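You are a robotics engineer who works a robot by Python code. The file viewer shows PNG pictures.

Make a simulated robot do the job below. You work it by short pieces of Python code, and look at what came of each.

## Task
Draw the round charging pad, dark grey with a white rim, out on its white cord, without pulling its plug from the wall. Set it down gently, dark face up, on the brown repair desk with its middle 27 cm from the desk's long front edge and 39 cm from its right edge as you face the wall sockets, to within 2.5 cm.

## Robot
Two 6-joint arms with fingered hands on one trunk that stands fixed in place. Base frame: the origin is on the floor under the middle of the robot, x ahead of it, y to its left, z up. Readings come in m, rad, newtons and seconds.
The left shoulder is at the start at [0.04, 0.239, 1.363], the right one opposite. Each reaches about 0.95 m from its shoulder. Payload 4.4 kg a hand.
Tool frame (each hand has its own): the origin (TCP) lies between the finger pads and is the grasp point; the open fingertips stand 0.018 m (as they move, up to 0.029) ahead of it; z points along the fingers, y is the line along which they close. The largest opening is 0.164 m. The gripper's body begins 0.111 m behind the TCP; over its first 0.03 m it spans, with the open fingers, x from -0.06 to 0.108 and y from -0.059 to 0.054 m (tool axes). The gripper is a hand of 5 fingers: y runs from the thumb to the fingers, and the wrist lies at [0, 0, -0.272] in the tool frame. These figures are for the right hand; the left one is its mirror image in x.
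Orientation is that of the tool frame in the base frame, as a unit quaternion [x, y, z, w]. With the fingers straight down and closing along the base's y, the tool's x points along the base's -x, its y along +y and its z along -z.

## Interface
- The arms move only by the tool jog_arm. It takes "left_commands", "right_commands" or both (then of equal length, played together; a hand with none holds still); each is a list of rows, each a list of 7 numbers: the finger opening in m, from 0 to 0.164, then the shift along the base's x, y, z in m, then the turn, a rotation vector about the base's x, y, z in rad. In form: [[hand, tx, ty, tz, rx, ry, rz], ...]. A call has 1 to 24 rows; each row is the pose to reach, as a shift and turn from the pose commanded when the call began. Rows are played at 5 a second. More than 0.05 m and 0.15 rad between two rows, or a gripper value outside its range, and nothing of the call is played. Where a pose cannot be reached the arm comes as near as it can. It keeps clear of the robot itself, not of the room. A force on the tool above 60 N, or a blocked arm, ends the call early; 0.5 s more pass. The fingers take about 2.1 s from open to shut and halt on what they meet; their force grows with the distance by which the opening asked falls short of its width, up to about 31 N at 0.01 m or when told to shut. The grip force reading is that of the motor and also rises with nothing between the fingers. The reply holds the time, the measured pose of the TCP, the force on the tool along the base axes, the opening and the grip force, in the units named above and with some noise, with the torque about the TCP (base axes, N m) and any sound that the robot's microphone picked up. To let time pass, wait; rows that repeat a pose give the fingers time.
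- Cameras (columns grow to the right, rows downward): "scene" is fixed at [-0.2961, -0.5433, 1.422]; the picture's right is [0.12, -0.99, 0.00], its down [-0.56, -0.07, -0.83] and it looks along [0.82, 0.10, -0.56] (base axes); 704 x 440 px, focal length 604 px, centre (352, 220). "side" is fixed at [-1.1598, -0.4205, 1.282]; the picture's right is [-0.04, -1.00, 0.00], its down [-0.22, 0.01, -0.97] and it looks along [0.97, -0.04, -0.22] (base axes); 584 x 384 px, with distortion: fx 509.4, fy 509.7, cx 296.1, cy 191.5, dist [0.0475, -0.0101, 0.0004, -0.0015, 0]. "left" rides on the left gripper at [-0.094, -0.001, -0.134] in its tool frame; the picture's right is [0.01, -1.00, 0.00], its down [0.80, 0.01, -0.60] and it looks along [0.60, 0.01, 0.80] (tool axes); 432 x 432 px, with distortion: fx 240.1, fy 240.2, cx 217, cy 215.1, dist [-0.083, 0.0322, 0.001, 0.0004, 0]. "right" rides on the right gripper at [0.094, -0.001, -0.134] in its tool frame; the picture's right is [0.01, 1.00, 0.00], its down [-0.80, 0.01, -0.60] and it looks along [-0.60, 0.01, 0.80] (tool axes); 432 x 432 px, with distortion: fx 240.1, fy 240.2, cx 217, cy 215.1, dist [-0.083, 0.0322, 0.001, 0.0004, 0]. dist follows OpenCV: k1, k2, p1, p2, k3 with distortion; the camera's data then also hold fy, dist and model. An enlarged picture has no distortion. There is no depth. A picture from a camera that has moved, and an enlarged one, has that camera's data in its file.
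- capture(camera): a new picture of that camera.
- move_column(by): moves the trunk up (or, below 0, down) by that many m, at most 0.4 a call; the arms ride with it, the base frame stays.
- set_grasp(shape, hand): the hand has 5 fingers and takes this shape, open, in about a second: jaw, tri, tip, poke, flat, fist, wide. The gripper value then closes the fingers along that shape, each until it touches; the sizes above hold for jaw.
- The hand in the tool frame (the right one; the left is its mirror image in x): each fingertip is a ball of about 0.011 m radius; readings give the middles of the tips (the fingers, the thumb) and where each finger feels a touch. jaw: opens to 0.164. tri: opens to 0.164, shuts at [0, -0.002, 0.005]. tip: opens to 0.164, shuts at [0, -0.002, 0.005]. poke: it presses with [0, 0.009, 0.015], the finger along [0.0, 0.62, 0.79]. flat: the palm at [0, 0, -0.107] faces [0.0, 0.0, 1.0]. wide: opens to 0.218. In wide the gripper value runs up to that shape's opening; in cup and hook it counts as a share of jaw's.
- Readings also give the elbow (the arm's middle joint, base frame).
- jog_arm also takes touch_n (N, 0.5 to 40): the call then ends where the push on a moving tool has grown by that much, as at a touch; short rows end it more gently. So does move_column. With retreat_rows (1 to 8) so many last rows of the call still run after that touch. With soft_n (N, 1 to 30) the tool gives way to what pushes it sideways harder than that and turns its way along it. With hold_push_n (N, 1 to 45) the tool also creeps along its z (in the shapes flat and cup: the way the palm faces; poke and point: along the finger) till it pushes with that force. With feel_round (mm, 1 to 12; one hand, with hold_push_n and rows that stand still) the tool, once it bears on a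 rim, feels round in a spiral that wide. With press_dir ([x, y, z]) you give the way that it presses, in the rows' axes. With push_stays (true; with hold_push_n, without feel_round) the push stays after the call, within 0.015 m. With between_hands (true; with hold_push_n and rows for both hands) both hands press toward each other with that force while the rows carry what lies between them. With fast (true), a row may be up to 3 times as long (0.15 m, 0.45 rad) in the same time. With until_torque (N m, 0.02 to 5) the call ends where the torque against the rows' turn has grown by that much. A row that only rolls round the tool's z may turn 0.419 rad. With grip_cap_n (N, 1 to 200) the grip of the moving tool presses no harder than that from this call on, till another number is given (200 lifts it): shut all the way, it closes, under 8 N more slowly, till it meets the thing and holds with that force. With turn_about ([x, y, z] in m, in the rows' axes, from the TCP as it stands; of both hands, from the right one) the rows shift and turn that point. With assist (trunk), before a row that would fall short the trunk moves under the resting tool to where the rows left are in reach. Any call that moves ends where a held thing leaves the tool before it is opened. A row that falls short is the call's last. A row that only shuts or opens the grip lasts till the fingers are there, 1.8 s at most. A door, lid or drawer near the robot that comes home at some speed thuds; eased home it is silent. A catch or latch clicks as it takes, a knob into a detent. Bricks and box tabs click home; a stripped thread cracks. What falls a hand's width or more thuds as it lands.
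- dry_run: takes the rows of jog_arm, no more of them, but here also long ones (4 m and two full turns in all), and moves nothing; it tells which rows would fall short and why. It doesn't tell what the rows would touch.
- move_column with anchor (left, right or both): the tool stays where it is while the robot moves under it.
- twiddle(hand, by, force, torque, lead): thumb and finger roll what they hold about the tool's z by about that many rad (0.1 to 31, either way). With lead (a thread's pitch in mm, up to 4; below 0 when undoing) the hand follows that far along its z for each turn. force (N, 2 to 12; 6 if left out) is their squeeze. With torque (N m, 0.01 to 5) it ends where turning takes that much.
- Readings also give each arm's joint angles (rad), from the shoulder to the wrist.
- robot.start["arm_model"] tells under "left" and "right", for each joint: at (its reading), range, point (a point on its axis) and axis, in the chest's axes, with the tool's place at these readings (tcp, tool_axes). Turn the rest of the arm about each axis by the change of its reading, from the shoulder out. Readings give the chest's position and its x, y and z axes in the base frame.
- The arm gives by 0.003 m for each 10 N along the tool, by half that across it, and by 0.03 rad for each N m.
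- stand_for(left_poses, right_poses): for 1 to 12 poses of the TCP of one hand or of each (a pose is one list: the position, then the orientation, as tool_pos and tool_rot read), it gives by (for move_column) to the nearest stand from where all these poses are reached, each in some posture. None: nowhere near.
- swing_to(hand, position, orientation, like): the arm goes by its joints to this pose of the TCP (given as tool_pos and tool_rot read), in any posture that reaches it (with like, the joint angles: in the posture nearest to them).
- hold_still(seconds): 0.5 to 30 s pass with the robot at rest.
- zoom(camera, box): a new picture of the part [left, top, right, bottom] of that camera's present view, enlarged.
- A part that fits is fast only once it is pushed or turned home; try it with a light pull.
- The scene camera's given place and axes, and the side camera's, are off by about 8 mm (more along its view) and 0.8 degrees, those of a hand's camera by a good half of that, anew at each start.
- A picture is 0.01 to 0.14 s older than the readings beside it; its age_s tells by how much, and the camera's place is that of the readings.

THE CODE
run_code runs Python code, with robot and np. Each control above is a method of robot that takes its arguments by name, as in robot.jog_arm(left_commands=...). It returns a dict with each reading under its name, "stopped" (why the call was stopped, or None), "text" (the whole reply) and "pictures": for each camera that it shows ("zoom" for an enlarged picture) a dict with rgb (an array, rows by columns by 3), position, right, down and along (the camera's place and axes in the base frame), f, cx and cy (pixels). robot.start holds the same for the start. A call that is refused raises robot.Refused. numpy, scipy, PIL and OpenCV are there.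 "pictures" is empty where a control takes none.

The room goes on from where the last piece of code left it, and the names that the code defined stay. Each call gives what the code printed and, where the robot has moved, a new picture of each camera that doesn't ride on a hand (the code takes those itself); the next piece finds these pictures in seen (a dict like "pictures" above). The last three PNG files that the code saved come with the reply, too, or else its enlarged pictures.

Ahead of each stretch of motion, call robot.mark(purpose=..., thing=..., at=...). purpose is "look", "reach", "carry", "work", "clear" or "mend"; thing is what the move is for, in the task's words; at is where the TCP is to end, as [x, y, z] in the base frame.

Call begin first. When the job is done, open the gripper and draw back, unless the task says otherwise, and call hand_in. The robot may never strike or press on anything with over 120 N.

Request:
begin()

```text
The code runs in /workdir/runs/start0.
time_s: 0.0
left_tool_pos: [0.622, -0.0129, 1.0389]
left_tool_rot: [0.0, 1.0, 0.001, -0.001]
left_ft_force: [0.8, -1.0, -0.9]
left_wrist_torque: [0.02, -0.01, -0.01]
left_width: 0.1636
left_gripper_force: 0.0
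left_shape: jaw
left_fingertips: [[-0.0434, 0.0927, 0.0059], [-0.0138, 0.0942, 0.0054], [0.0152, 0.0935, 0.0059], [0.0428, 0.0934, 0.0057], [-0.0003, -0.0968, 0.0029]]
left_joint angles: [1.103, -0.159, 0.0, 0.986, 0.082, -2.002, 2.012]
left_elbow: [0.3342, 0.1231, 1.2059]
right_tool_pos: [0.1871, -0.7602, 0.9077]
right_tool_rot: [0.001, 1.0, 0.001, -0.002]
right_ft_force: [0.0, 0.4, -0.5]
right_wrist_torque: [0.02, -0.01, 0.0]
right_width: 0.164
right_gripper_force: 0.0
right_shape: jaw
right_fingertips: [[0.0428, 0.0934, 0.0065], [0.0139, 0.0936, 0.0074], [-0.0147, 0.0923, 0.0074], [-0.0428, 0.0928, 0.0066], [0.0002, -0.0961, 0.0039]]
right_joint angles: [-0.735, 1.613, 0.0, 1.353, -1.262, 0.918, 1.037]
right_elbow: [-0.0281, -0.5934, 1.378]
trunk travel left (down, up): [-0.604, 0.138]
chest position: [0.0068, -0.0063, 1.3518]
chest axes: [[1.0, 0.0002, -0.0089], [-0.0002, 1.0, 0.005], [0.0089, -0.005, 0.9999]]
at 0 s; pictures: scene, side
```

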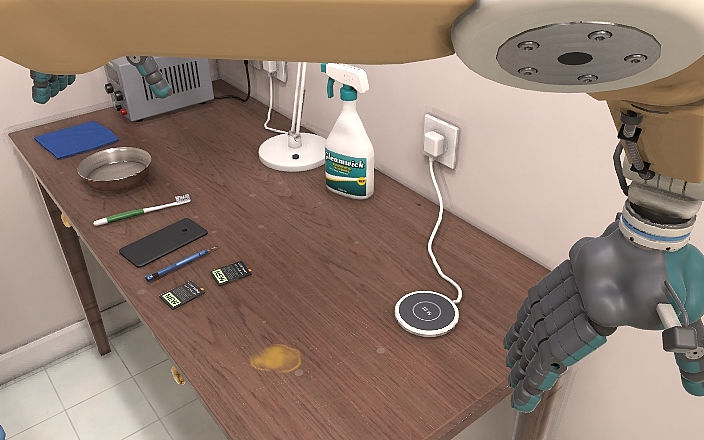

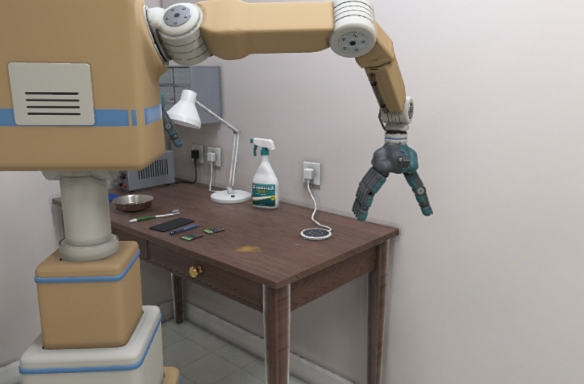

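```python
from PIL import Image
import cv2, json
print(robot.start.keys())
for k,v in robot.start['pictures'].items():
    print(k,{a:b for a,b in v.items() if a!='rgb'})
print(robot.start['arm_model'])
r=robot.capture(camera='right'); P_r=r['pictures']['right']; print({a:b for a,b in P_r.items() if a!='rgb'})
r=robot.capture(camera='left'); P_l=r['pictures']['left']; print({a:b for a,b in P_l.items() if a!='rgb'})
Image.fromarray(P_r['rgb']).resize((864,864),Image.LANCZOS).save('r.png')
Image.fromarray(P_l['rgb']).resize((864,864),Image.LANCZOS).save('l.png')
r=robot.zoom(camera='scene',box=[352,100,592,360]); Z=r['pictures']['zoom']; print({a:b for a,b in Z.items() if a!='rgb'},Z['rgb'].shape)
Image.fromarray(Z['rgb']).save('z.png')
```

```text
dict_keys(['stopped', 'text', 'time_s', 'left_tool_pos', 'left_tool_rot', 'left_ft_force', 'left_wrist_torque', 'left_width', 'left_gripper_force', 'left_shape', 'left_fingertips', 'left_joint angles', 'left_elbow', 'right_tool_pos', 'right_tool_rot', 'right_ft_force', 'right_wrist_torque', 'right_width', 'right_gripper_force', 'right_shape', 'right_fingertips', 'right_joint angles', 'right_elbow', 'trunk travel left (down, up)', 'chest position', 'chest axes', 'pictures', 'arm_model'])
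scene {'position': array([-0.2961, -0.5433,  1.422 ]), 'right': array([ 0.1184, -0.993 ,  0.    ]), 'down': array([-0.5573, -0.0665, -0.8277]), 'along': array([ 0.8218,  0.098 , -0.5612]), 'f': 604.4, 'cx': 352.0, 'cy': 220.0, 'age_s': 0.04}
right {'position': array([ 0.0941, -0.76  ,  1.0408]), 'right': array([-0.0118,  0.9999,  0.0026]), 'down': array([0.8023, 0.0079, 0.5967]), 'along': array([ 0.5967,  0.0092, -0.8024]), 'f': 240.1, 'cx': 217.0, 'cy': 215.1, 'fy': 240.2, 'dist': array([-0.083 ,  0.0322,  0.001 ,  0.0004,  0.    ]), 'model': 'radial', 'age_s': 0.047}
left {'position': array([ 0.7166, -0.013 ,  1.1735]), 'right': array([-1.190e-02, -9.999e-01, -4.000e-04]), 'down': array([-0.8002,  0.0093,  0.5996]), 'along': array([-0.5997,  0.0074, -0.8003]), 'f': 240.1, 'cx': 217.0, 'cy': 215.1, 'fy': 240.2, 'dist': array([-0.083 ,  0.0322,  0.001 ,  0.0004,  0.    ]), 'model': 'radial', 'age_s': 0.039}
side {'position': array([-1.1598, -0.4205,  1.282 ]), 'right': array([-0.041 , -0.9992,  0.    ]), 'down': array([-0.2235,  0.0092, -0.9747]), 'along': array([ 0.9738, -0.04  , -0.2237]), 'f': 509.4, 'cx': 296.1, 'cy': 191.5, 'fy': 509.7, 'dist': array([ 0.0475, -0.0101,  0.0004, -0.0015,  0.    ]), 'model': 'radial', 'age_s': 0.03}
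{'left': {'at': [1.1027, -0.15917, 0.0, 0.98681, 0.08133, -2.00242, 2.01324], 'range': [[-1.15192, 2.96706], [-0.40143, 2.56563], [0.0, 0.0], [0.03491, 2.51327], [-2.86234, 2.86234], [-2.00713, 2.00713], [-3.00197, 3.00197]], 'point': [[0.0136, 0.1771, 0.0002], [0.0325, 0.2457, 0.0111], [0.1177, 0.2132, -0.0432], [0.3301, 0.1294, -0.1435], [0.4283, 0.0857, -0.1262], [0.6093, 0.0001, -0.0303], [0.61, -0.0003, -0.0853]], 'axis': [[0.0014, -0.9568, -0.2908], [0.4472, -0.2595, 0.856], [0.0, 0.0, 0.0], [-0.3951, -0.9159, -0.0712], [-0.8155, 0.3854, -0.4318], [-0.4282, -0.9037, 0.0021], [-0.0125, 0.0082, 0.9999]], 'slides': [False, False, False, False, False, False, False], 'tcp': [0.6127, -0.0021, -0.3023], 'tool_axes': [[-0.9999, 0.0, -0.0125], [0.0001, 1.0, -0.0082], [0.0125, -0.0082, -0.9999]]}, 'right': {'at': [-0.73513, 1.61321, 0.0, 1.35211, -1.26222, 0.91787, 1.03742], 'range': [[-1.15192, 2.96706], [-0.40143, 2.56563], [0.0, 0.0], [0.03491, 2.51327], [-2.86234, 2.86234], [-2.00713, 2.00713], [-3.00197, 3.00197]], 'point': [[0.0136, -0.1637, 0.0019], [-0.0007, -0.234, 0.0075], [-0.0189, -0.3379, 0.0191], [-0.0383, -0.5864, 0.0265], [0.0236, -0.6573, -0.0283], [0.1767, -0.7481, -0.1609], [0.1773, -0.7485, -0.2159]], 'axis': [[-0.0014, -0.9539, 0.3003], [-0.7448, 0.2014, 0.6362], [0.0, 0.0, 0.0], [0.645, -0.0276, 0.7637], [0.6898, -0.4091, -0.5973], [0.5093, 0.8606, -0.0012], [0.0104, -0.0076, -0.9999]], 'slides': [False, False, False, False, False, False, False], 'tcp': [0.1795, -0.7501, -0.4329], 'tool_axes': [[-0.9999, 0.0009, -0.0104], [0.001, 1.0, -0.0075], [0.0104, -0.0076, -0.9999]]}}
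{'position': array([ 0.0941, -0.76  ,  1.0408]), 'right': array([-0.0118,  0.9999,  0.0026]), 'down': array([0.8023, 0.0079, 0.5967]), 'along': array([ 0.5967,  0.0092, -0.8024]), 'f': 240.1, 'cx': 217.0, 'cy': 215.1, 'fy': 240.2, 'dist': array([-0.083 ,  0.0322,  0.001 ,  0.0004,  0.    ]), 'model': 'radial', 'age_s': 0.047}
{'position': array([ 0.7166, -0.013 ,  1.1735]), 'right': array([-1.190e-02, -9.999e-01, -4.000e-04]), 'down': array([-0.8002,  0.0093,  0.5996]), 'along': array([-0.5997,  0.0074, -0.8003]), 'f': 240.1, 'cx': 217.0, 'cy': 215.1, 'fy': 240.2, 'dist': array([-0.083 ,  0.0322,  0.001 ,  0.0004,  0.    ]), 'model': 'radial', 'age_s': 0.039}
{'position': array([-0.2961, -0.5433,  1.422 ]), 'right': array([ 0.1184, -0.993 ,  0.    ]), 'down': array([-0.5573, -0.0665, -0.8277]), 'along': array([ 0.8218,  0.098 , -0.5612]), 'f': 1022.9, 'cx': 148.9, 'cy': 203.1, 'age_s': 0.04} (440, 704, 3)
at 0 s; pictures: r.png, l.png, z.png
```

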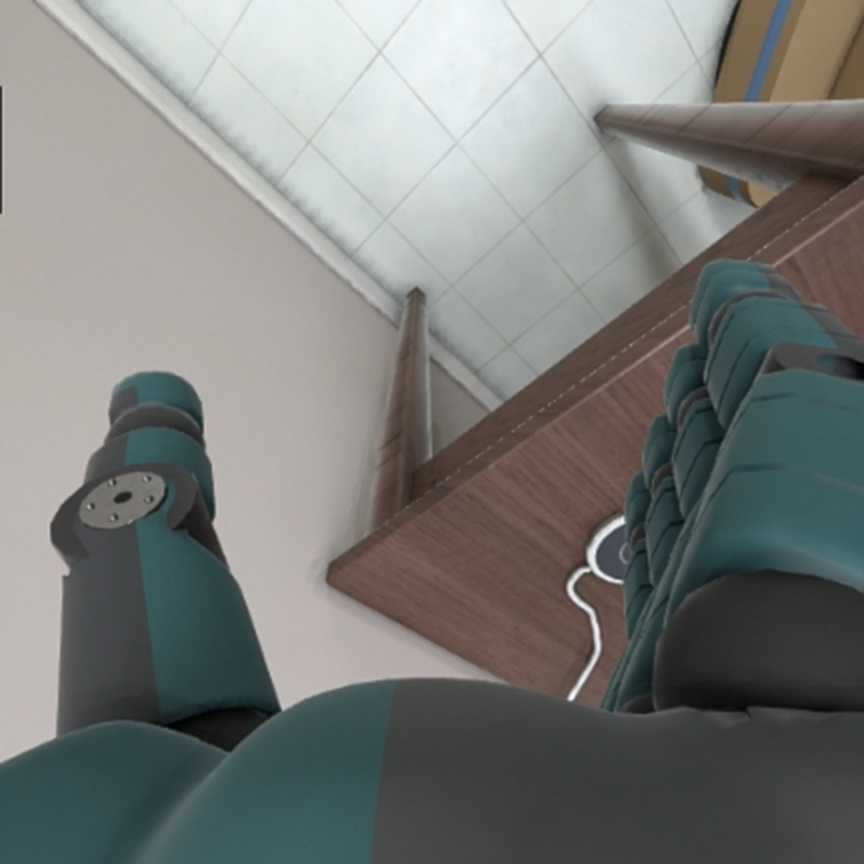

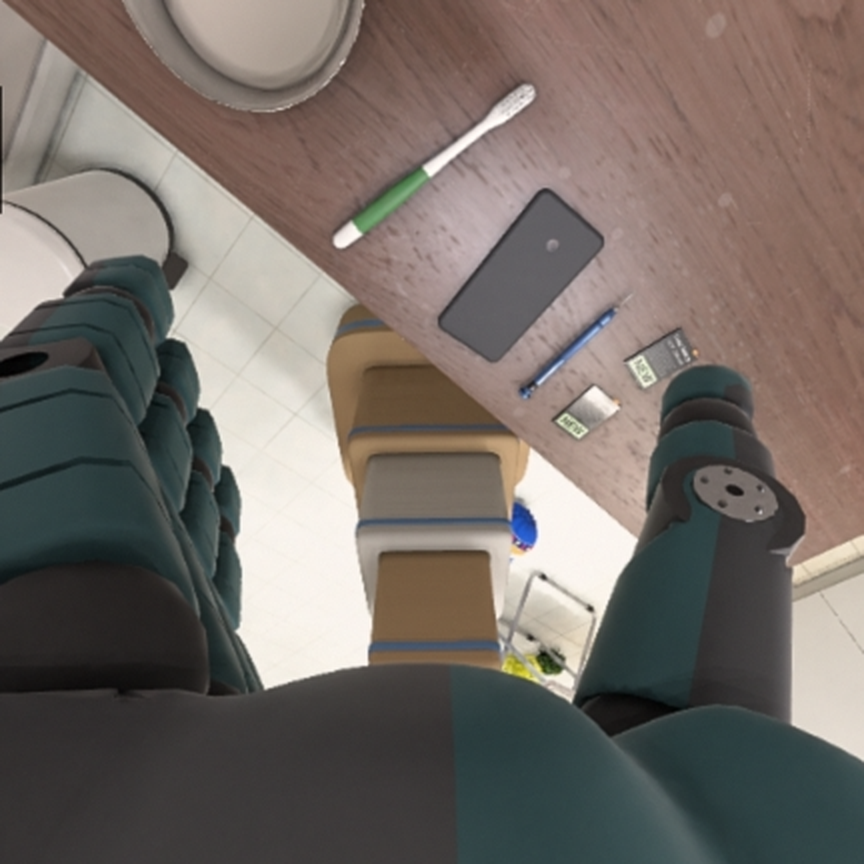

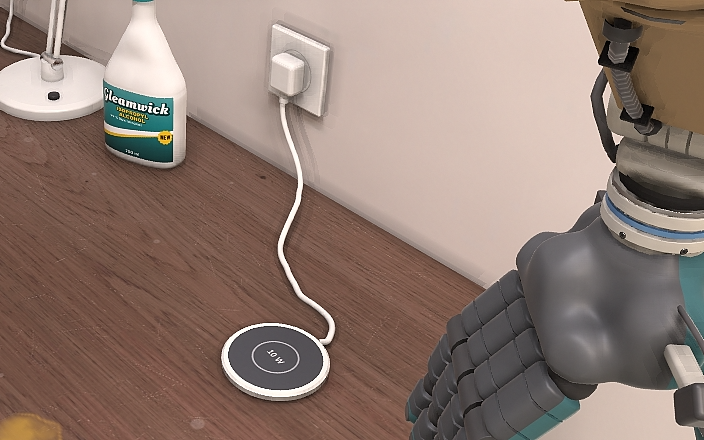

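```python
def zoom(cam,box,name=None,scale=1):
    Z=robot.zoom(camera=cam,box=box)['pictures']['zoom']
    if name:
        im=Image.fromarray(Z['rgb'])
        if scale!=1: im=im.resize((int(im.width*scale),int(im.height*scale)),Image.LANCZOS)
        im.save(name)
    print(name,Z['rgb'].shape,Z['f'],Z['cx'],Z['cy'])
    return Z
def ray(P,u,v):
    if 'dist' in P and P.get('dist') is not None:
        K=np.array([[P['f'],0,P['cx']],[0,P.get('fy',P['f']),P['cy']],[0,0,1.]])
        x,y=cv2.undistortPoints(np.array([[[u,v]]],float),K,np.array(P['dist'],float))[0,0]
    else:
        x=(u-P['cx'])/P['f'];y=(v-P['cy'])/P.get('fy',P['f'])
    d=np.array(P['along'])+x*np.array(P['right'])+y*np.array(P['down'])
    return np.array(P['position'],float),d/np.linalg.norm(d)
def onz(P,u,v,z):
    o,d=ray(P,u,v);return o+d*(z-o[2])/d[2]
def tri(*obs):
    A=np.zeros((3,3));b=np.zeros(3);R=[]
    for P,u,v in obs:
        o,d=ray(P,u,v);M=np.eye(3)-np.outer(d,d);A+=M;b+=M@o;R.append((o,M))
    p=np.linalg.solve(A,b)
    return p,[round(float(np.linalg.norm(M@(p-o))),4) for o,M in R]
def proj(P,p):
    q=np.array(p)-P['position'];x=q@P['right']/(q@P['along']);y=q@P['down']/(q@P['along'])
    if P.get('dist') is not None:
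        k1,k2,p1,p2,k3=P['dist'];r2=x*x+y*y;s=1+k1*r2+k2*r2*r2+k3*r2**3
        x,y=x*s+2*p1*x*y+p2*(r2+2*x*x),y*s+p1*(r2+2*y*y)+2*p2*x*y
    return np.array([P['f']*x+P['cx'],P.get('fy',P['f'])*y+P['cy']])
np.set_printoptions(precision=4,suppress=True)
S1=zoom('side',[230,140,420,300],'s1.png',2)
S2=zoom('side',[40,130,260,275],'s2.png',2)
C1=zoom('scene',[0,0,704,440],'c1.png',2)
```

```text
s1.png (385, 584, 3) 1229.3 222.3 124.0
s2.png (385, 584, 3) 1355.6 676.0 163.2
c1.png (440, 704, 3) 604.4 352.0 220.0
at 0 s; pictures: s1.png, s2.png, c1.png
```

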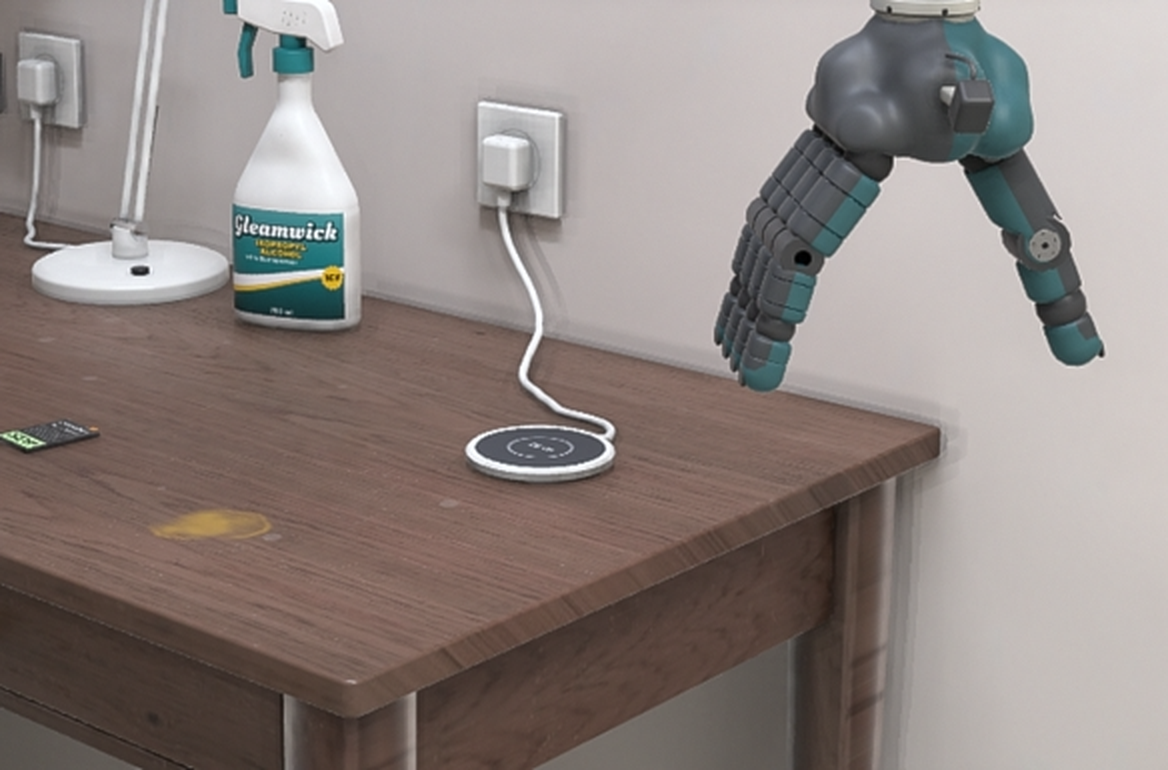

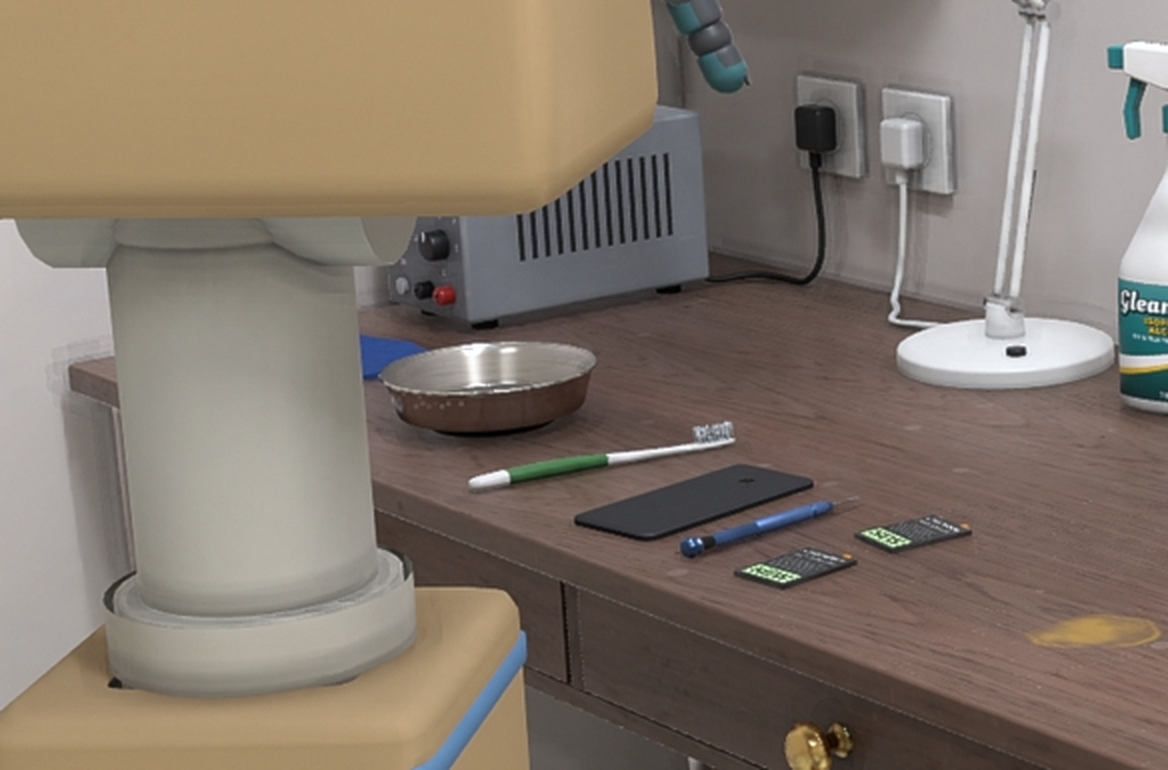

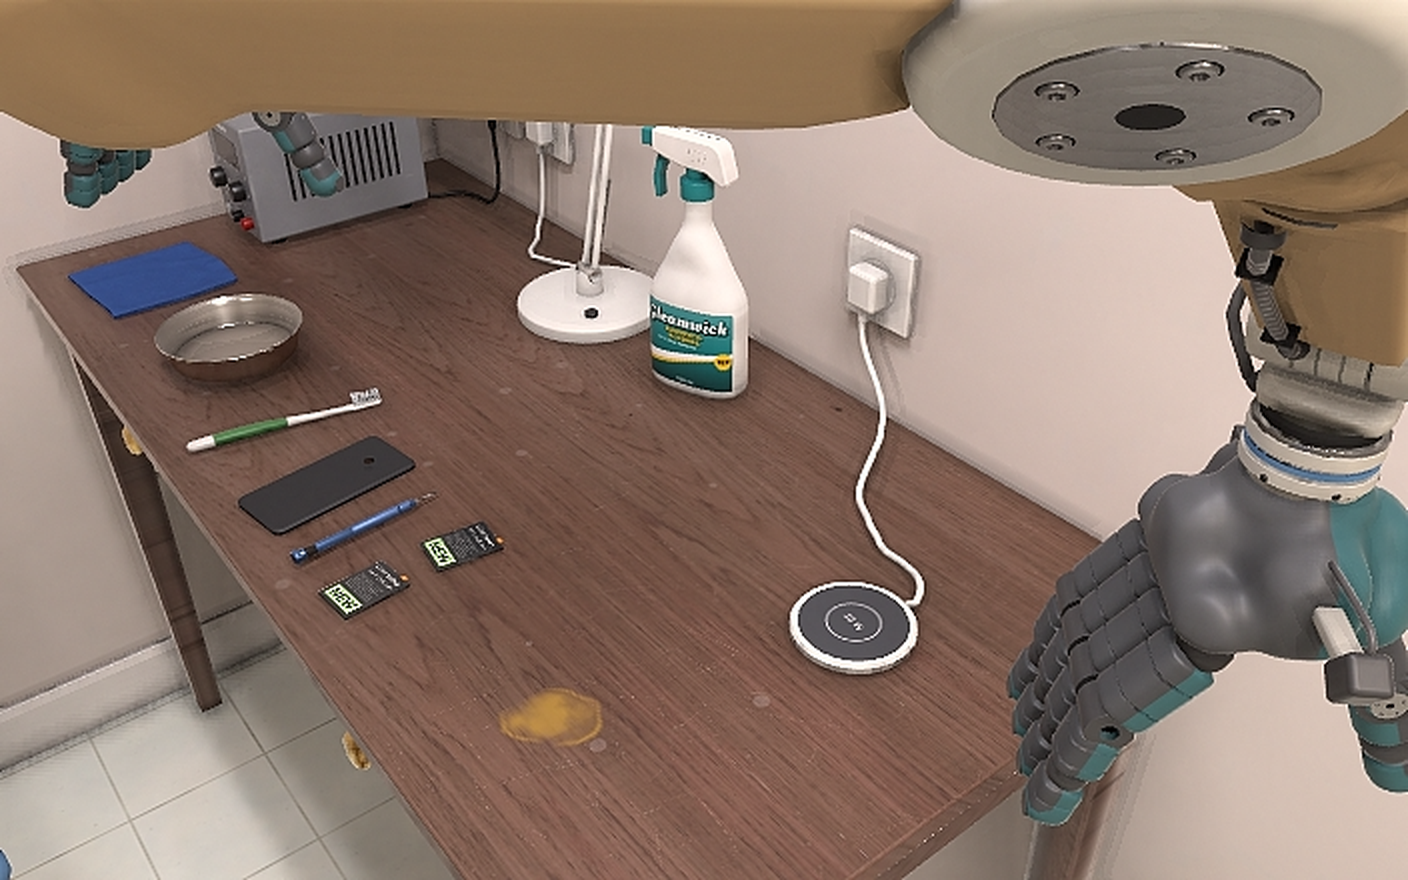

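```python
L1=zoom('left',[200,0,432,232],'l1.png',2)
R1=zoom('right',[150,200,350,400],'r1.png',2)
C2=zoom('scene',[80,170,320,320],'c2.png',2)
```

```text
l1.png (432, 432, 3) 423.4 31.8 401.1
r1.png (432, 432, 3) 494.7 144.1 32.1
c2.png (440, 704, 3) 1773.0 797.9 146.7
at 0 s; pictures: l1.png, r1.png, c2.png
```

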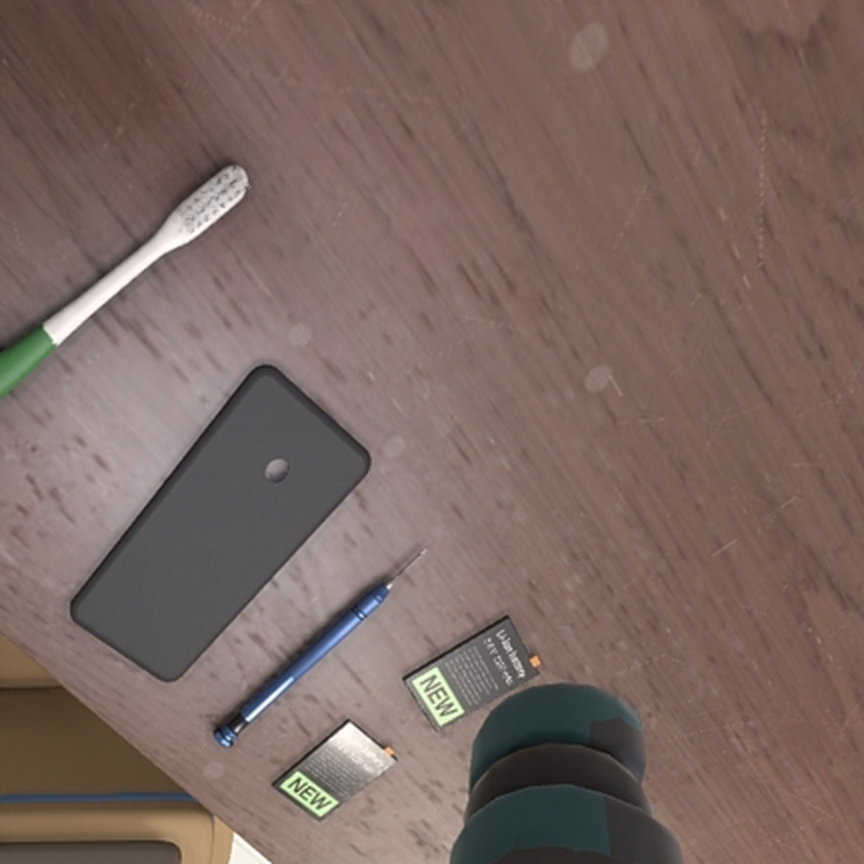

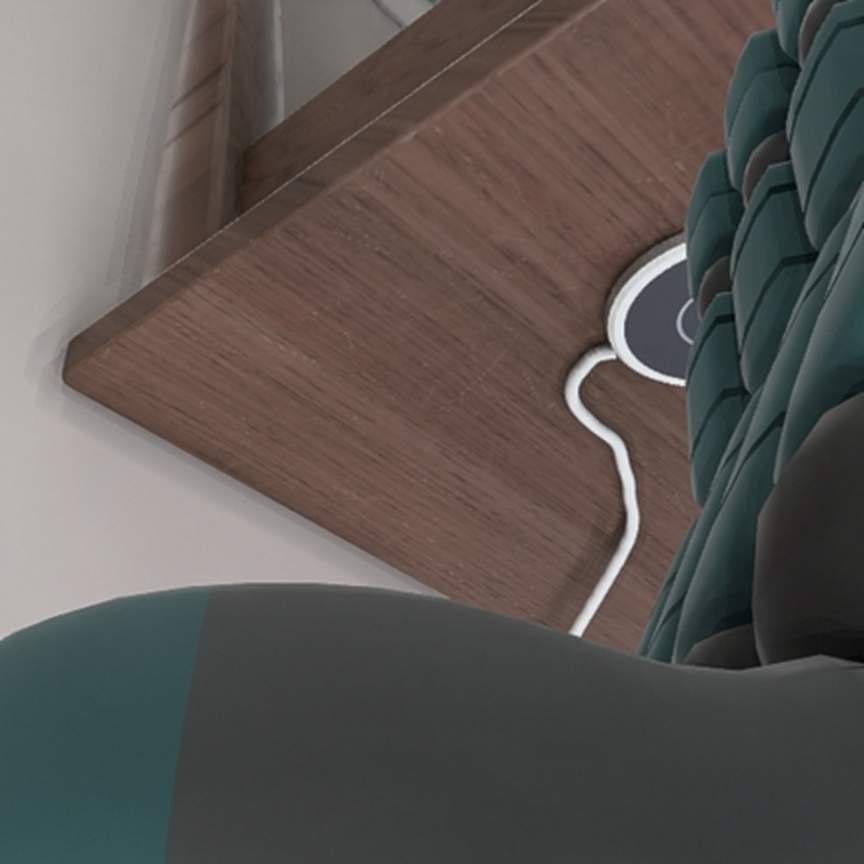

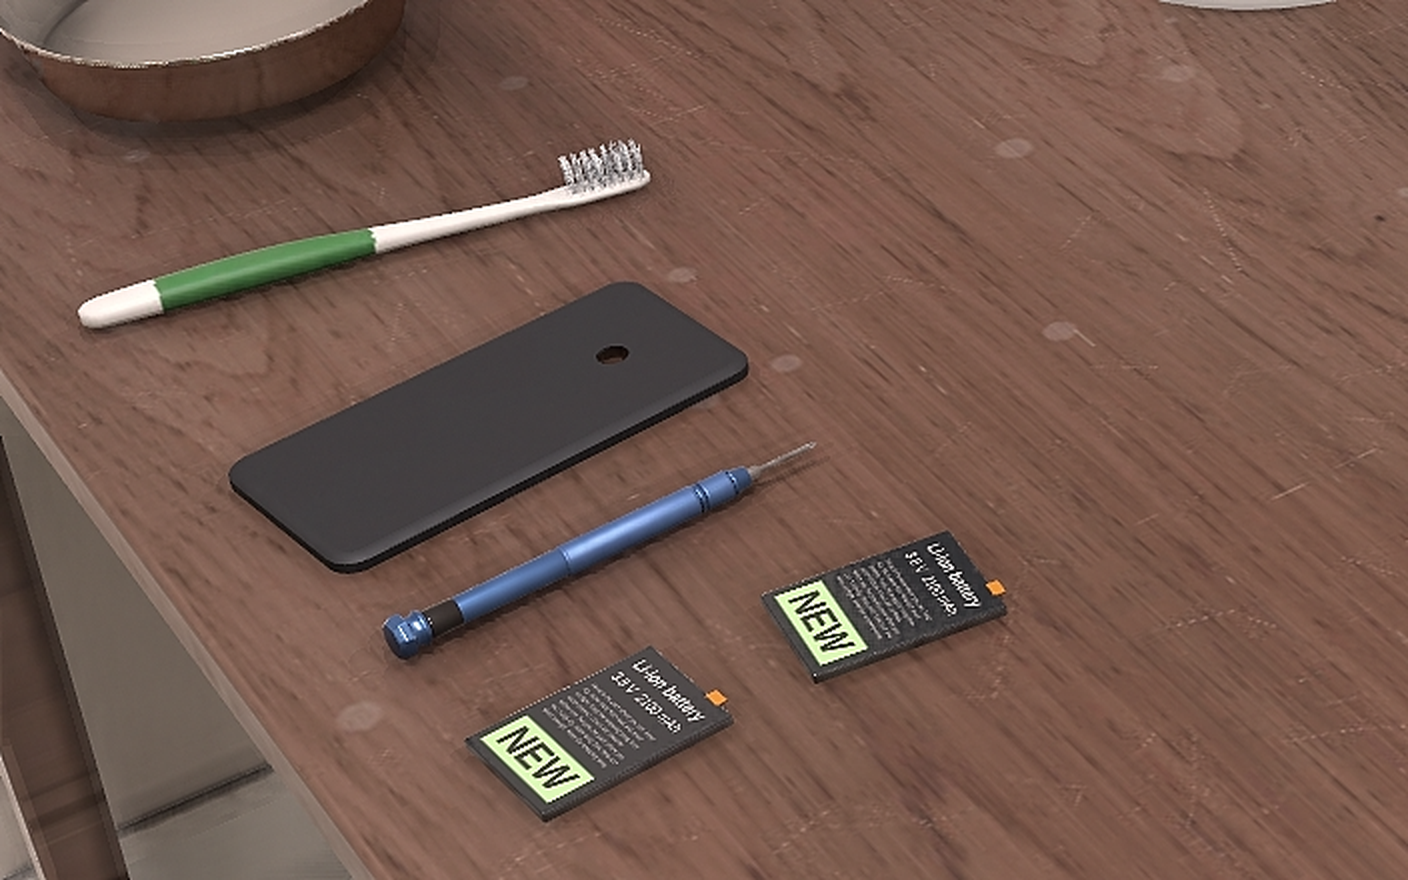

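```python
C3=zoom('scene',[360,265,480,345],'c3.png',2)
S3=zoom('side',[275,205,372,255],'s3.png',2)
C4=zoom('scene',[230,300,540,440],'c4.png',2)
```

```text
c3.png (440, 704, 3) 3324.4 -22.0 -247.5
s3.png (385, 584, 3) 3067.8 127.1 -39.1
c4.png (440, 704, 3) 1372.7 277.1 -59.6
at 0 s; pictures: c3.png, s3.png, c4.png
```

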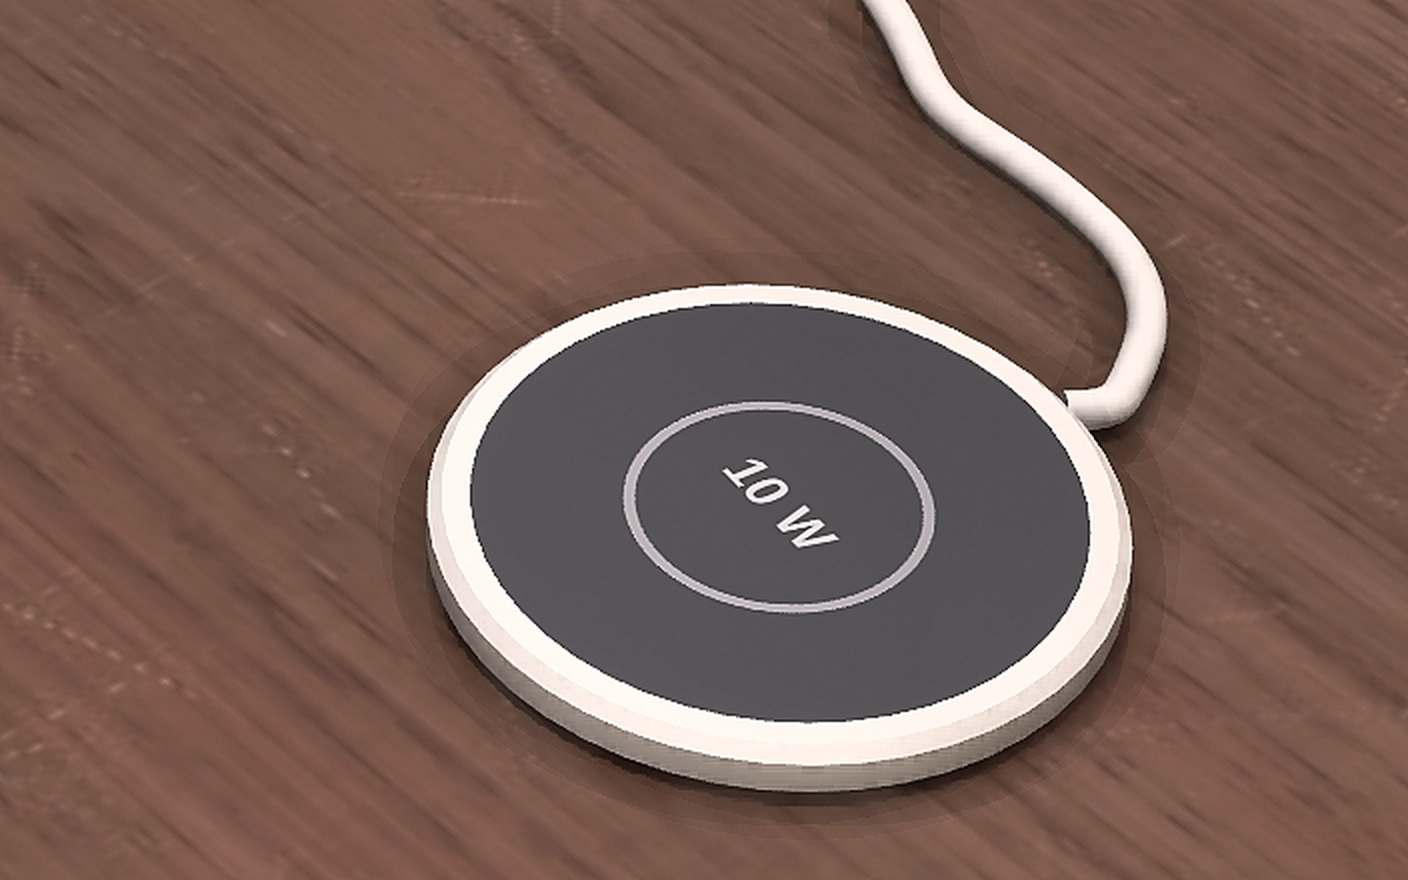

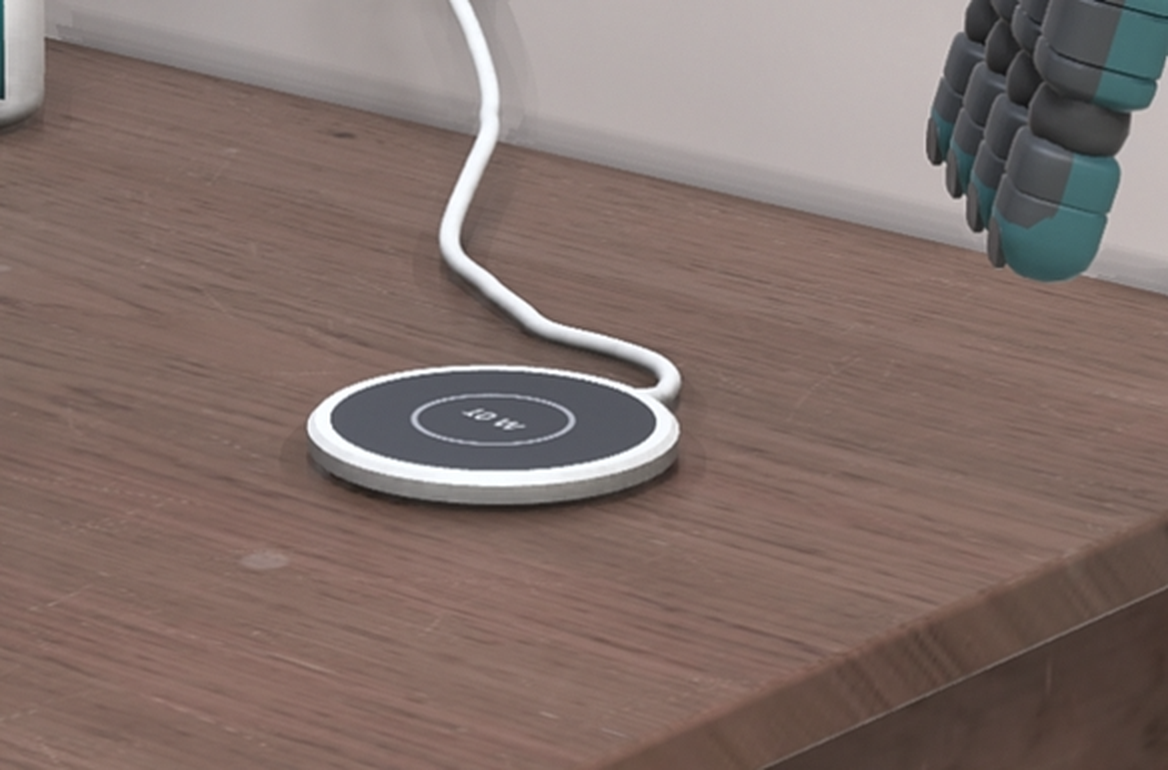

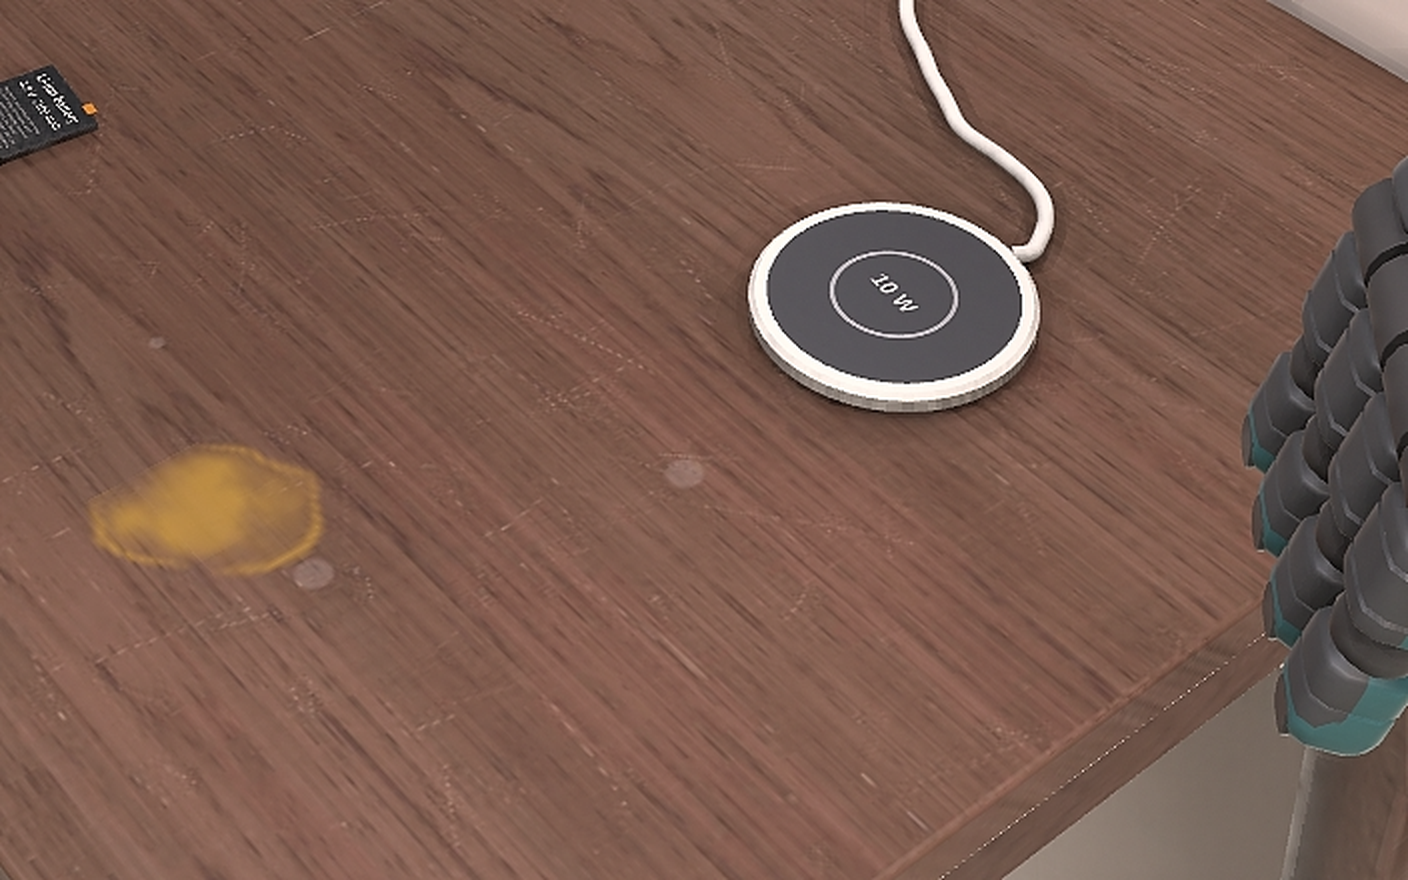

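```python
from scipy.optimize import least_squares
from scipy.spatial.transform import Rotation as Rot
# obs: (name, camkey, P, u, v) pixel in the doubled images
obs=[]
def ob(n,c,P,u,v,s=2): obs.append((n,c,P,u/s,v/s))
for n,u,v in [('sp1',1013,149),('sp2',1058,331),('sp3',681,275),('sp4',786,363),('sp5',359,716),('hole',612,354),('tab1',995,588),('tab2',716,698),('b1a',762,596),('b2a',466,741),('b2b',547,815),('drv',406,636),('tbe',84,313)]: ob(n,'scene',C2,u,v)
for n,u,v in [('sp1',588,46),('sp2',599,378),('sp3',301,335),('sp4',394,447),('sp5',213,771),('hole',276,469),('tab1',535,661),('tab2',390,751),('b1a',403,679),('b2a',273,784),('b2b',321,820),('drv',223,738)]: ob(n,'left',L1,u,v)
ob('tbe','left',P_l,338,243)
for n,u,v in [('hole',746,481),('tab1',966,526),('tab2',847,557),('b1a',855,535),('b2a',735,572),('b2b',783,586),('drv',690,548),('tbe',472,484),('FL',70,364),('lampb',1016,350)]: ob(n,'side',S2,u,v)
for n,u,v in [('FL',17,269),('lampb',591,312),('plugb',864,320),('sockTL',850,226),('sockBR',908,338)]: ob(n,'scene',C1,u,v)
for n,u,v in [('FR',350,684),('BR',939,428),('sp7',272,537),('plugb',503,207),('sockTL',478,101),('sockBR',558,219)]: ob(n,'side',S1,u,v)
ob('pad','scene',C3,779,507);ob('pad','side',S3,493,419)
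ob('sp6','scene',C4,685,473);ob('sp6','side',S3,264,560);ob('sp7','scene',C4,313,574)
ob('BR','right',R1,64,377)
ob('bend','right',R1,572,390);ob('bend','scene',C3,1146,318);ob('bend','side',S3,671,382)
ob('root','right',R1,612,354);ob('root','scene',C3,1072,409)
ob('ix','side',S1,762,367);ob('th','side',S1,1074,340);ob('ix','scene',C1,1053,792)
ob('lth','side',S2,724,70);ob('lth','scene',C1,322,176);ob('lix','scene',C1,82,189)
def tipw(r,h,i): return np.array(r[h+'_tool_pos'])+Rot.from_quat(r[h+'_tool_rot']).apply(r[h+'_fingertips'][i])
st=robot.start
known={'ix':tipw(st,'right',0),'th':tipw(st,'right',4),'lth':tipw(st,'left',4),'lix':tipw(st,'left',3)}
ondesk={'sp1':0,'sp2':0,'sp3':0,'sp4':0,'sp5':0,'sp6':0,'sp7':0,'FL':-0.001,'FR':-0.001,'BR':-0.001}
def adj(P,c):
    Q=dict(P);R=Rot.from_rotvec(c[3:])
    Q['position']=np.array(P['position'])+c[:3]
    for k in('right','down','along'):Q[k]=R.apply(P[k])
    return Q
def solve(obs,cams,sig,extra=None):
    names=sorted({o[0] for o in obs})
    x0=[np.zeros(6*len(cams)),[0.75]]
    for n in names:
        oo=[(o[2],o[3],o[4]) for o in obs if o[0]==n]
        x0.append(known[n] if n in known else tri(*oo)[0] if len(oo)>1 else onz(*oo[0],0.75))
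    x0=np.concatenate(x0)
    def un(x):
        C={c:x[6*i:6*i+6] for i,c in enumerate(cams)};k=6*len(cams)
        return C,x[k],{n:x[k+1+3*i:k+4+3*i] for i,n in enumerate(names)}
    def res(x):
        C,z,p=un(x);r=[]
        for n,c,P,u,v in obs:
            f0={'scene':604,'side':509}.get(c,240)
            r+=list((proj(adj(P,C[c]),p[n])-[u,v])*f0/P['f']/0.5)
        for c in cams: r+=list(C[c][:3]/sig[c][0])+list(C[c][3:]/sig[c][1])
        for n in names:
            if n in known: r+=list((p[n]-known[n])/0.005)
            if n in ondesk: r.append((p[n][2]-z-ondesk[n])/0.0007)
        if extra: r+=extra(C,z,p)
        return np.array(r)
    s=least_squares(res,x0,loss='soft_l1')
    cov=np.linalg.inv(s.jac.T@s.jac)
    return un(s.x),un(np.sqrt(np.diag(cov))),s
def extra(C,z,p):
    a=p['FL']-p['FR'];b=p['BR']-p['FR']
    return [a@b/np.linalg.norm(a)/np.linalg.norm(b)/0.005]
sig={'scene':(0.007,0.011),'side':(0.007,0.011),'left':(0.004,0.007),'right':(0.004,0.007)}
(C,zd,p),(sC,sz,sp),s=solve(obs,['scene','side','left','right'],sig,extra)
print(zd,sz,s.cost)
for c in C:print(c,C[c])
for n in p:print(n,p[n],sp[n],known.get(n,''))
print(np.round(s.fun[:2*len(obs)].reshape(-1,2).__abs__().max(1),1))
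a=p['FL']-p['FR'];b=p['BR']-p['FR'];print(np.linalg.norm(a),np.linalg.norm(b),np.degrees(np.arctan2(a[1],a[0])),np.degrees(np.arctan2(b[1],b[0])))
```

```text
0.7589318426506347 0.002829554806575449 10.276883541187559
scene [-0.0042  0.0048 -0.0073  0.0062 -0.0073 -0.0038]
side [ 0.0032 -0.0034  0.0004  0.001   0.0075 -0.0114]
left [-0.0014 -0.0003  0.0008  0.0017  0.0024 -0.0016]
right [-0.0019 -0.0002 -0.003  -0.003   0.0067  0.0017]
BR [ 0.4761 -0.8575  0.758 ] [0.0059 0.0035 0.0029] 
FL [0.9705 0.4781 0.7579] [0.0081 0.0064 0.0029] 
FR [ 0.0556 -0.4372  0.7579] [0.0041 0.0029 0.0029] 
b1a [ 0.4869 -0.1963  0.7612] [0.0034 0.0027 0.0029] 
b2a [ 0.4157 -0.1339  0.7608] [0.0034 0.0027 0.003 ] 
b2b [ 0.3882 -0.1674  0.761 ] [0.0034 0.0027 0.003 ] 
bend [ 0.4768 -0.6252  0.7603] [0.0051 0.0027 0.0038] 
drv [ 0.4527 -0.101   0.7654] [0.0034 0.0028 0.0029] 
hole [ 0.6002 -0.1105  0.7638] [0.0035 0.0028 0.003 ] 
ix [ 0.1483 -0.6704  0.9022] [0.0039 0.0028 0.0028] [ 0.1445 -0.6667  0.9016]
lampb [ 0.887  -0.2705  0.7815] [0.0107 0.0036 0.0054] 
lix [0.5794 0.0817 1.0364] [0.0043 0.0037 0.0031] [0.5792 0.0805 1.0335]
lth [ 0.6242 -0.1068  1.0375] [0.0043 0.003  0.0027] [ 0.6223 -0.1097  1.0358]
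pad [ 0.4178 -0.5704  0.7694] [0.0051 0.0026 0.004 ] 
plugb [ 0.7461 -0.5703  0.8628] [0.0101 0.0029 0.005 ] 
root [ 0.4509 -0.613   0.7625] [0.0052 0.0026 0.0044] 
sockBR [ 0.7243 -0.6123  0.8574] [0.0099 0.003  0.005 ] 
sockTL [ 0.788  -0.5517  0.9412] [0.0118 0.0029 0.0049] 
sp1 [ 0.7473 -0.2053  0.7588] [0.0039 0.0029 0.0029] 
sp2 [ 0.6361 -0.2495  0.759 ] [0.0036 0.0028 0.0029] 
sp3 [ 0.6548 -0.1146  0.7589] [0.0036 0.0028 0.0029] 
sp4 [ 0.608  -0.1653  0.7589] [0.0035 0.0027 0.0029] 
sp5 [ 0.4247 -0.098   0.7589] [0.0034 0.0028 0.0029] 
sp6 [ 0.3363 -0.5044  0.7589] [0.0035 0.0025 0.0029] 
sp7 [ 0.2806 -0.3922  0.7589] [0.0032 0.0025 0.0029] 
tab1 [ 0.4973 -0.2645  0.7621] [0.0035 0.0026 0.003 ] 
tab2 [ 0.4398 -0.1984  0.762 ] [0.0034 0.0027 0.003 ] 
tbe [0.6036 0.0699 0.7643] [0.0036 0.0032 0.0031] 
th [ 0.1866 -0.8568  0.9039] [0.0047 0.0031 0.003 ] [ 0.1867 -0.8563  0.9036]
[0.3 0.5 0.  0.4 0.2 0.3 0.2 0.2 0.2 0.4 0.1 1.1 0.3 0.1 0.4 0.  0.3 0.2
 0.3 0.1 0.5 0.4 0.4 0.3 1.  0.5 0.1 0.5 0.3 0.3 0.3 0.4 0.2 0.4 0.7 0.3
 0.3 0.2 0.1 0.2 0.1 0.  0.8 0.2 0.1 0.5 0.2 0.1 0.2 0.  0.1 0.1 0.2 1.5
 0.9 0.6 0.5 0.5 1.  0.  0.4 0.6 0.3 0.1]
1.2941078327381534 0.5945044066395306 45.0151745543519 -44.988442034760254
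at 0 s; pictures: none, as the robot has not moved
```

```python
u_=np.array([1,1,0])/2**.5; w_=np.array([1,-1,0])/2**.5
FR=p['FR'].copy();FR[2]=zd
def desk(q): q=np.array(q)-FR; return np.array([q@u_,q@w_,q[2]])
Sc=adj(C1,C['scene']);Sd=adj(S1,C['side'])
print('front edge scene',[desk(onz(adj(C2,C['scene']),a/2,b/2,zd)) for a,b in [(0,372),(365,875)]])
print('front edge left',[desk(onz(adj(P_l,C['left']),a/2,b/2,zd)) for a,b in [(250,211),(420,352),(635,538)]])
print('right edge scene',[desk(onz(adj(C4,C['scene']),a/2,b/2,zd)) for a,b in [(885,872),(1255,603)]])
print('right edge right',[desk(onz(adj(R1,C['right']),a/2,b/2,zd)) for a,b in [(72,374),(590,5)]])
print('pad',desk(p['pad']),'plug',desk(p['plugb']),'root',desk(p['root']))
print('bottle',desk(onz(Sc,700/2,385/2,zd)),'batt',desk(onz(adj(C2,C['scene']),1005/2,612/2,zd+.003)))
T=FR+0.39*u_+0.27*w_;print('target',T)
cord=[p['plugb'],tri((Sc,884/2,415/2),(Sd,540/2,322/2))[0],tri((Sc,859/2,492/2),(Sd,523/2,375/2))[0],onz(Sc,885/2,550/2,zd+.003),onz(Sc,912/2,569/2,zd+.003),p['bend'],p['root']]
print(np.array(cord),sum(np.linalg.norm(a-b) for a,b in zip(cord,cord[1:])))
im=cv2.resize(C1['rgb'],None,fx=2,fy=2,interpolation=cv2.INTER_CUBIC)
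def line(im,P,pts,col,s=2):
    q=np.array([proj(P,x)*s for x in pts]);cv2.polylines(im,[np.round(q*16).astype(np.int32)],False,col,1,cv2.LINE_AA,4)
line(im,Sc,[FR+1.3*u_,FR,FR+.6*w_,FR+.6*w_+1.3*u_],(0,255,0))
circ=lambda c,r:[c+r*np.array([np.cos(t),np.sin(t),0]) for t in np.linspace(0,2*np.pi,60)]
line(im,Sc,circ(T,.05),(255,255,0));line(im,Sc,circ(p['pad']-[0,0,.002],.05),(255,0,0))
Image.fromarray(im).save('o.png')
p0=np.array(st['right_tool_pos'])
for yaw in (-30,-45):
    d=np.array([0.418,-0.570,zd+0.029])-p0; d2=T+[0,0,0.029]-p0
    print(robot.dry_run(right_commands=[[.12,*(d+[0,0,.06]),0,0,np.radians(yaw)],[.12,*d,0,0,np.radians(yaw)],[.12,*(d2+[0,0,.03]),0,0,np.radians(yaw)],[.12,*d2,0,0,np.radians(yaw)],[.12,*(d2+[0,0,.14]),0,0,np.radians(yaw)]])['text'])
```

```text
front edge scene [array([ 0.7383, -0.0026,  0.    ]), array([ 0.4365, -0.0034,  0.    ])]
front edge left [array([ 0.8147, -0.002 ,  0.    ]), array([0.6242, 0.0002, 0.    ]), array([0.2328, 0.0001, 0.    ])]
right edge scene [array([ 0.0009,  0.1905, -0.    ]), array([-0.0004,  0.3474,  0.    ])]
right edge right [array([0.0005, 0.5888, 0.    ]), array([-0.0031,  0.3074,  0.    ])]
pad [0.1619 0.3503 0.0104] plug [0.3941 0.5823 0.1039] root [0.1551 0.4038 0.0035]
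bottle [0.534  0.4901 0.    ] batt [0.423  0.1865 0.003 ]
target [ 0.5223 -0.3523  0.7589]
[[ 0.7461 -0.5703  0.8628]
 [ 0.7124 -0.5966  0.777 ]
 [ 0.5928 -0.5735  0.7688]
 [ 0.5202 -0.5963  0.7619]
 [ 0.4972 -0.6185  0.7619]
 [ 0.4768 -0.6252  0.7603]
 [ 0.4509 -0.613   0.7625]] 0.37659945912349846
every row is in reach
right fingertips at the last pose, as now bent (base frame): [[0.53, -0.247, 0.924], [0.555, -0.262, 0.924], [0.579, -0.276, 0.924], [0.604, -0.29, 0.924], [0.472, -0.432, 0.926]]
every row is in reach
right fingertips at the last pose, as now bent (base frame): [[0.556, -0.253, 0.924], [0.576, -0.273, 0.924], [0.596, -0.293, 0.924], [0.617, -0.314, 0.924], [0.452, -0.417, 0.926]]
at 0 s; pictures: scene, side, o.png
```

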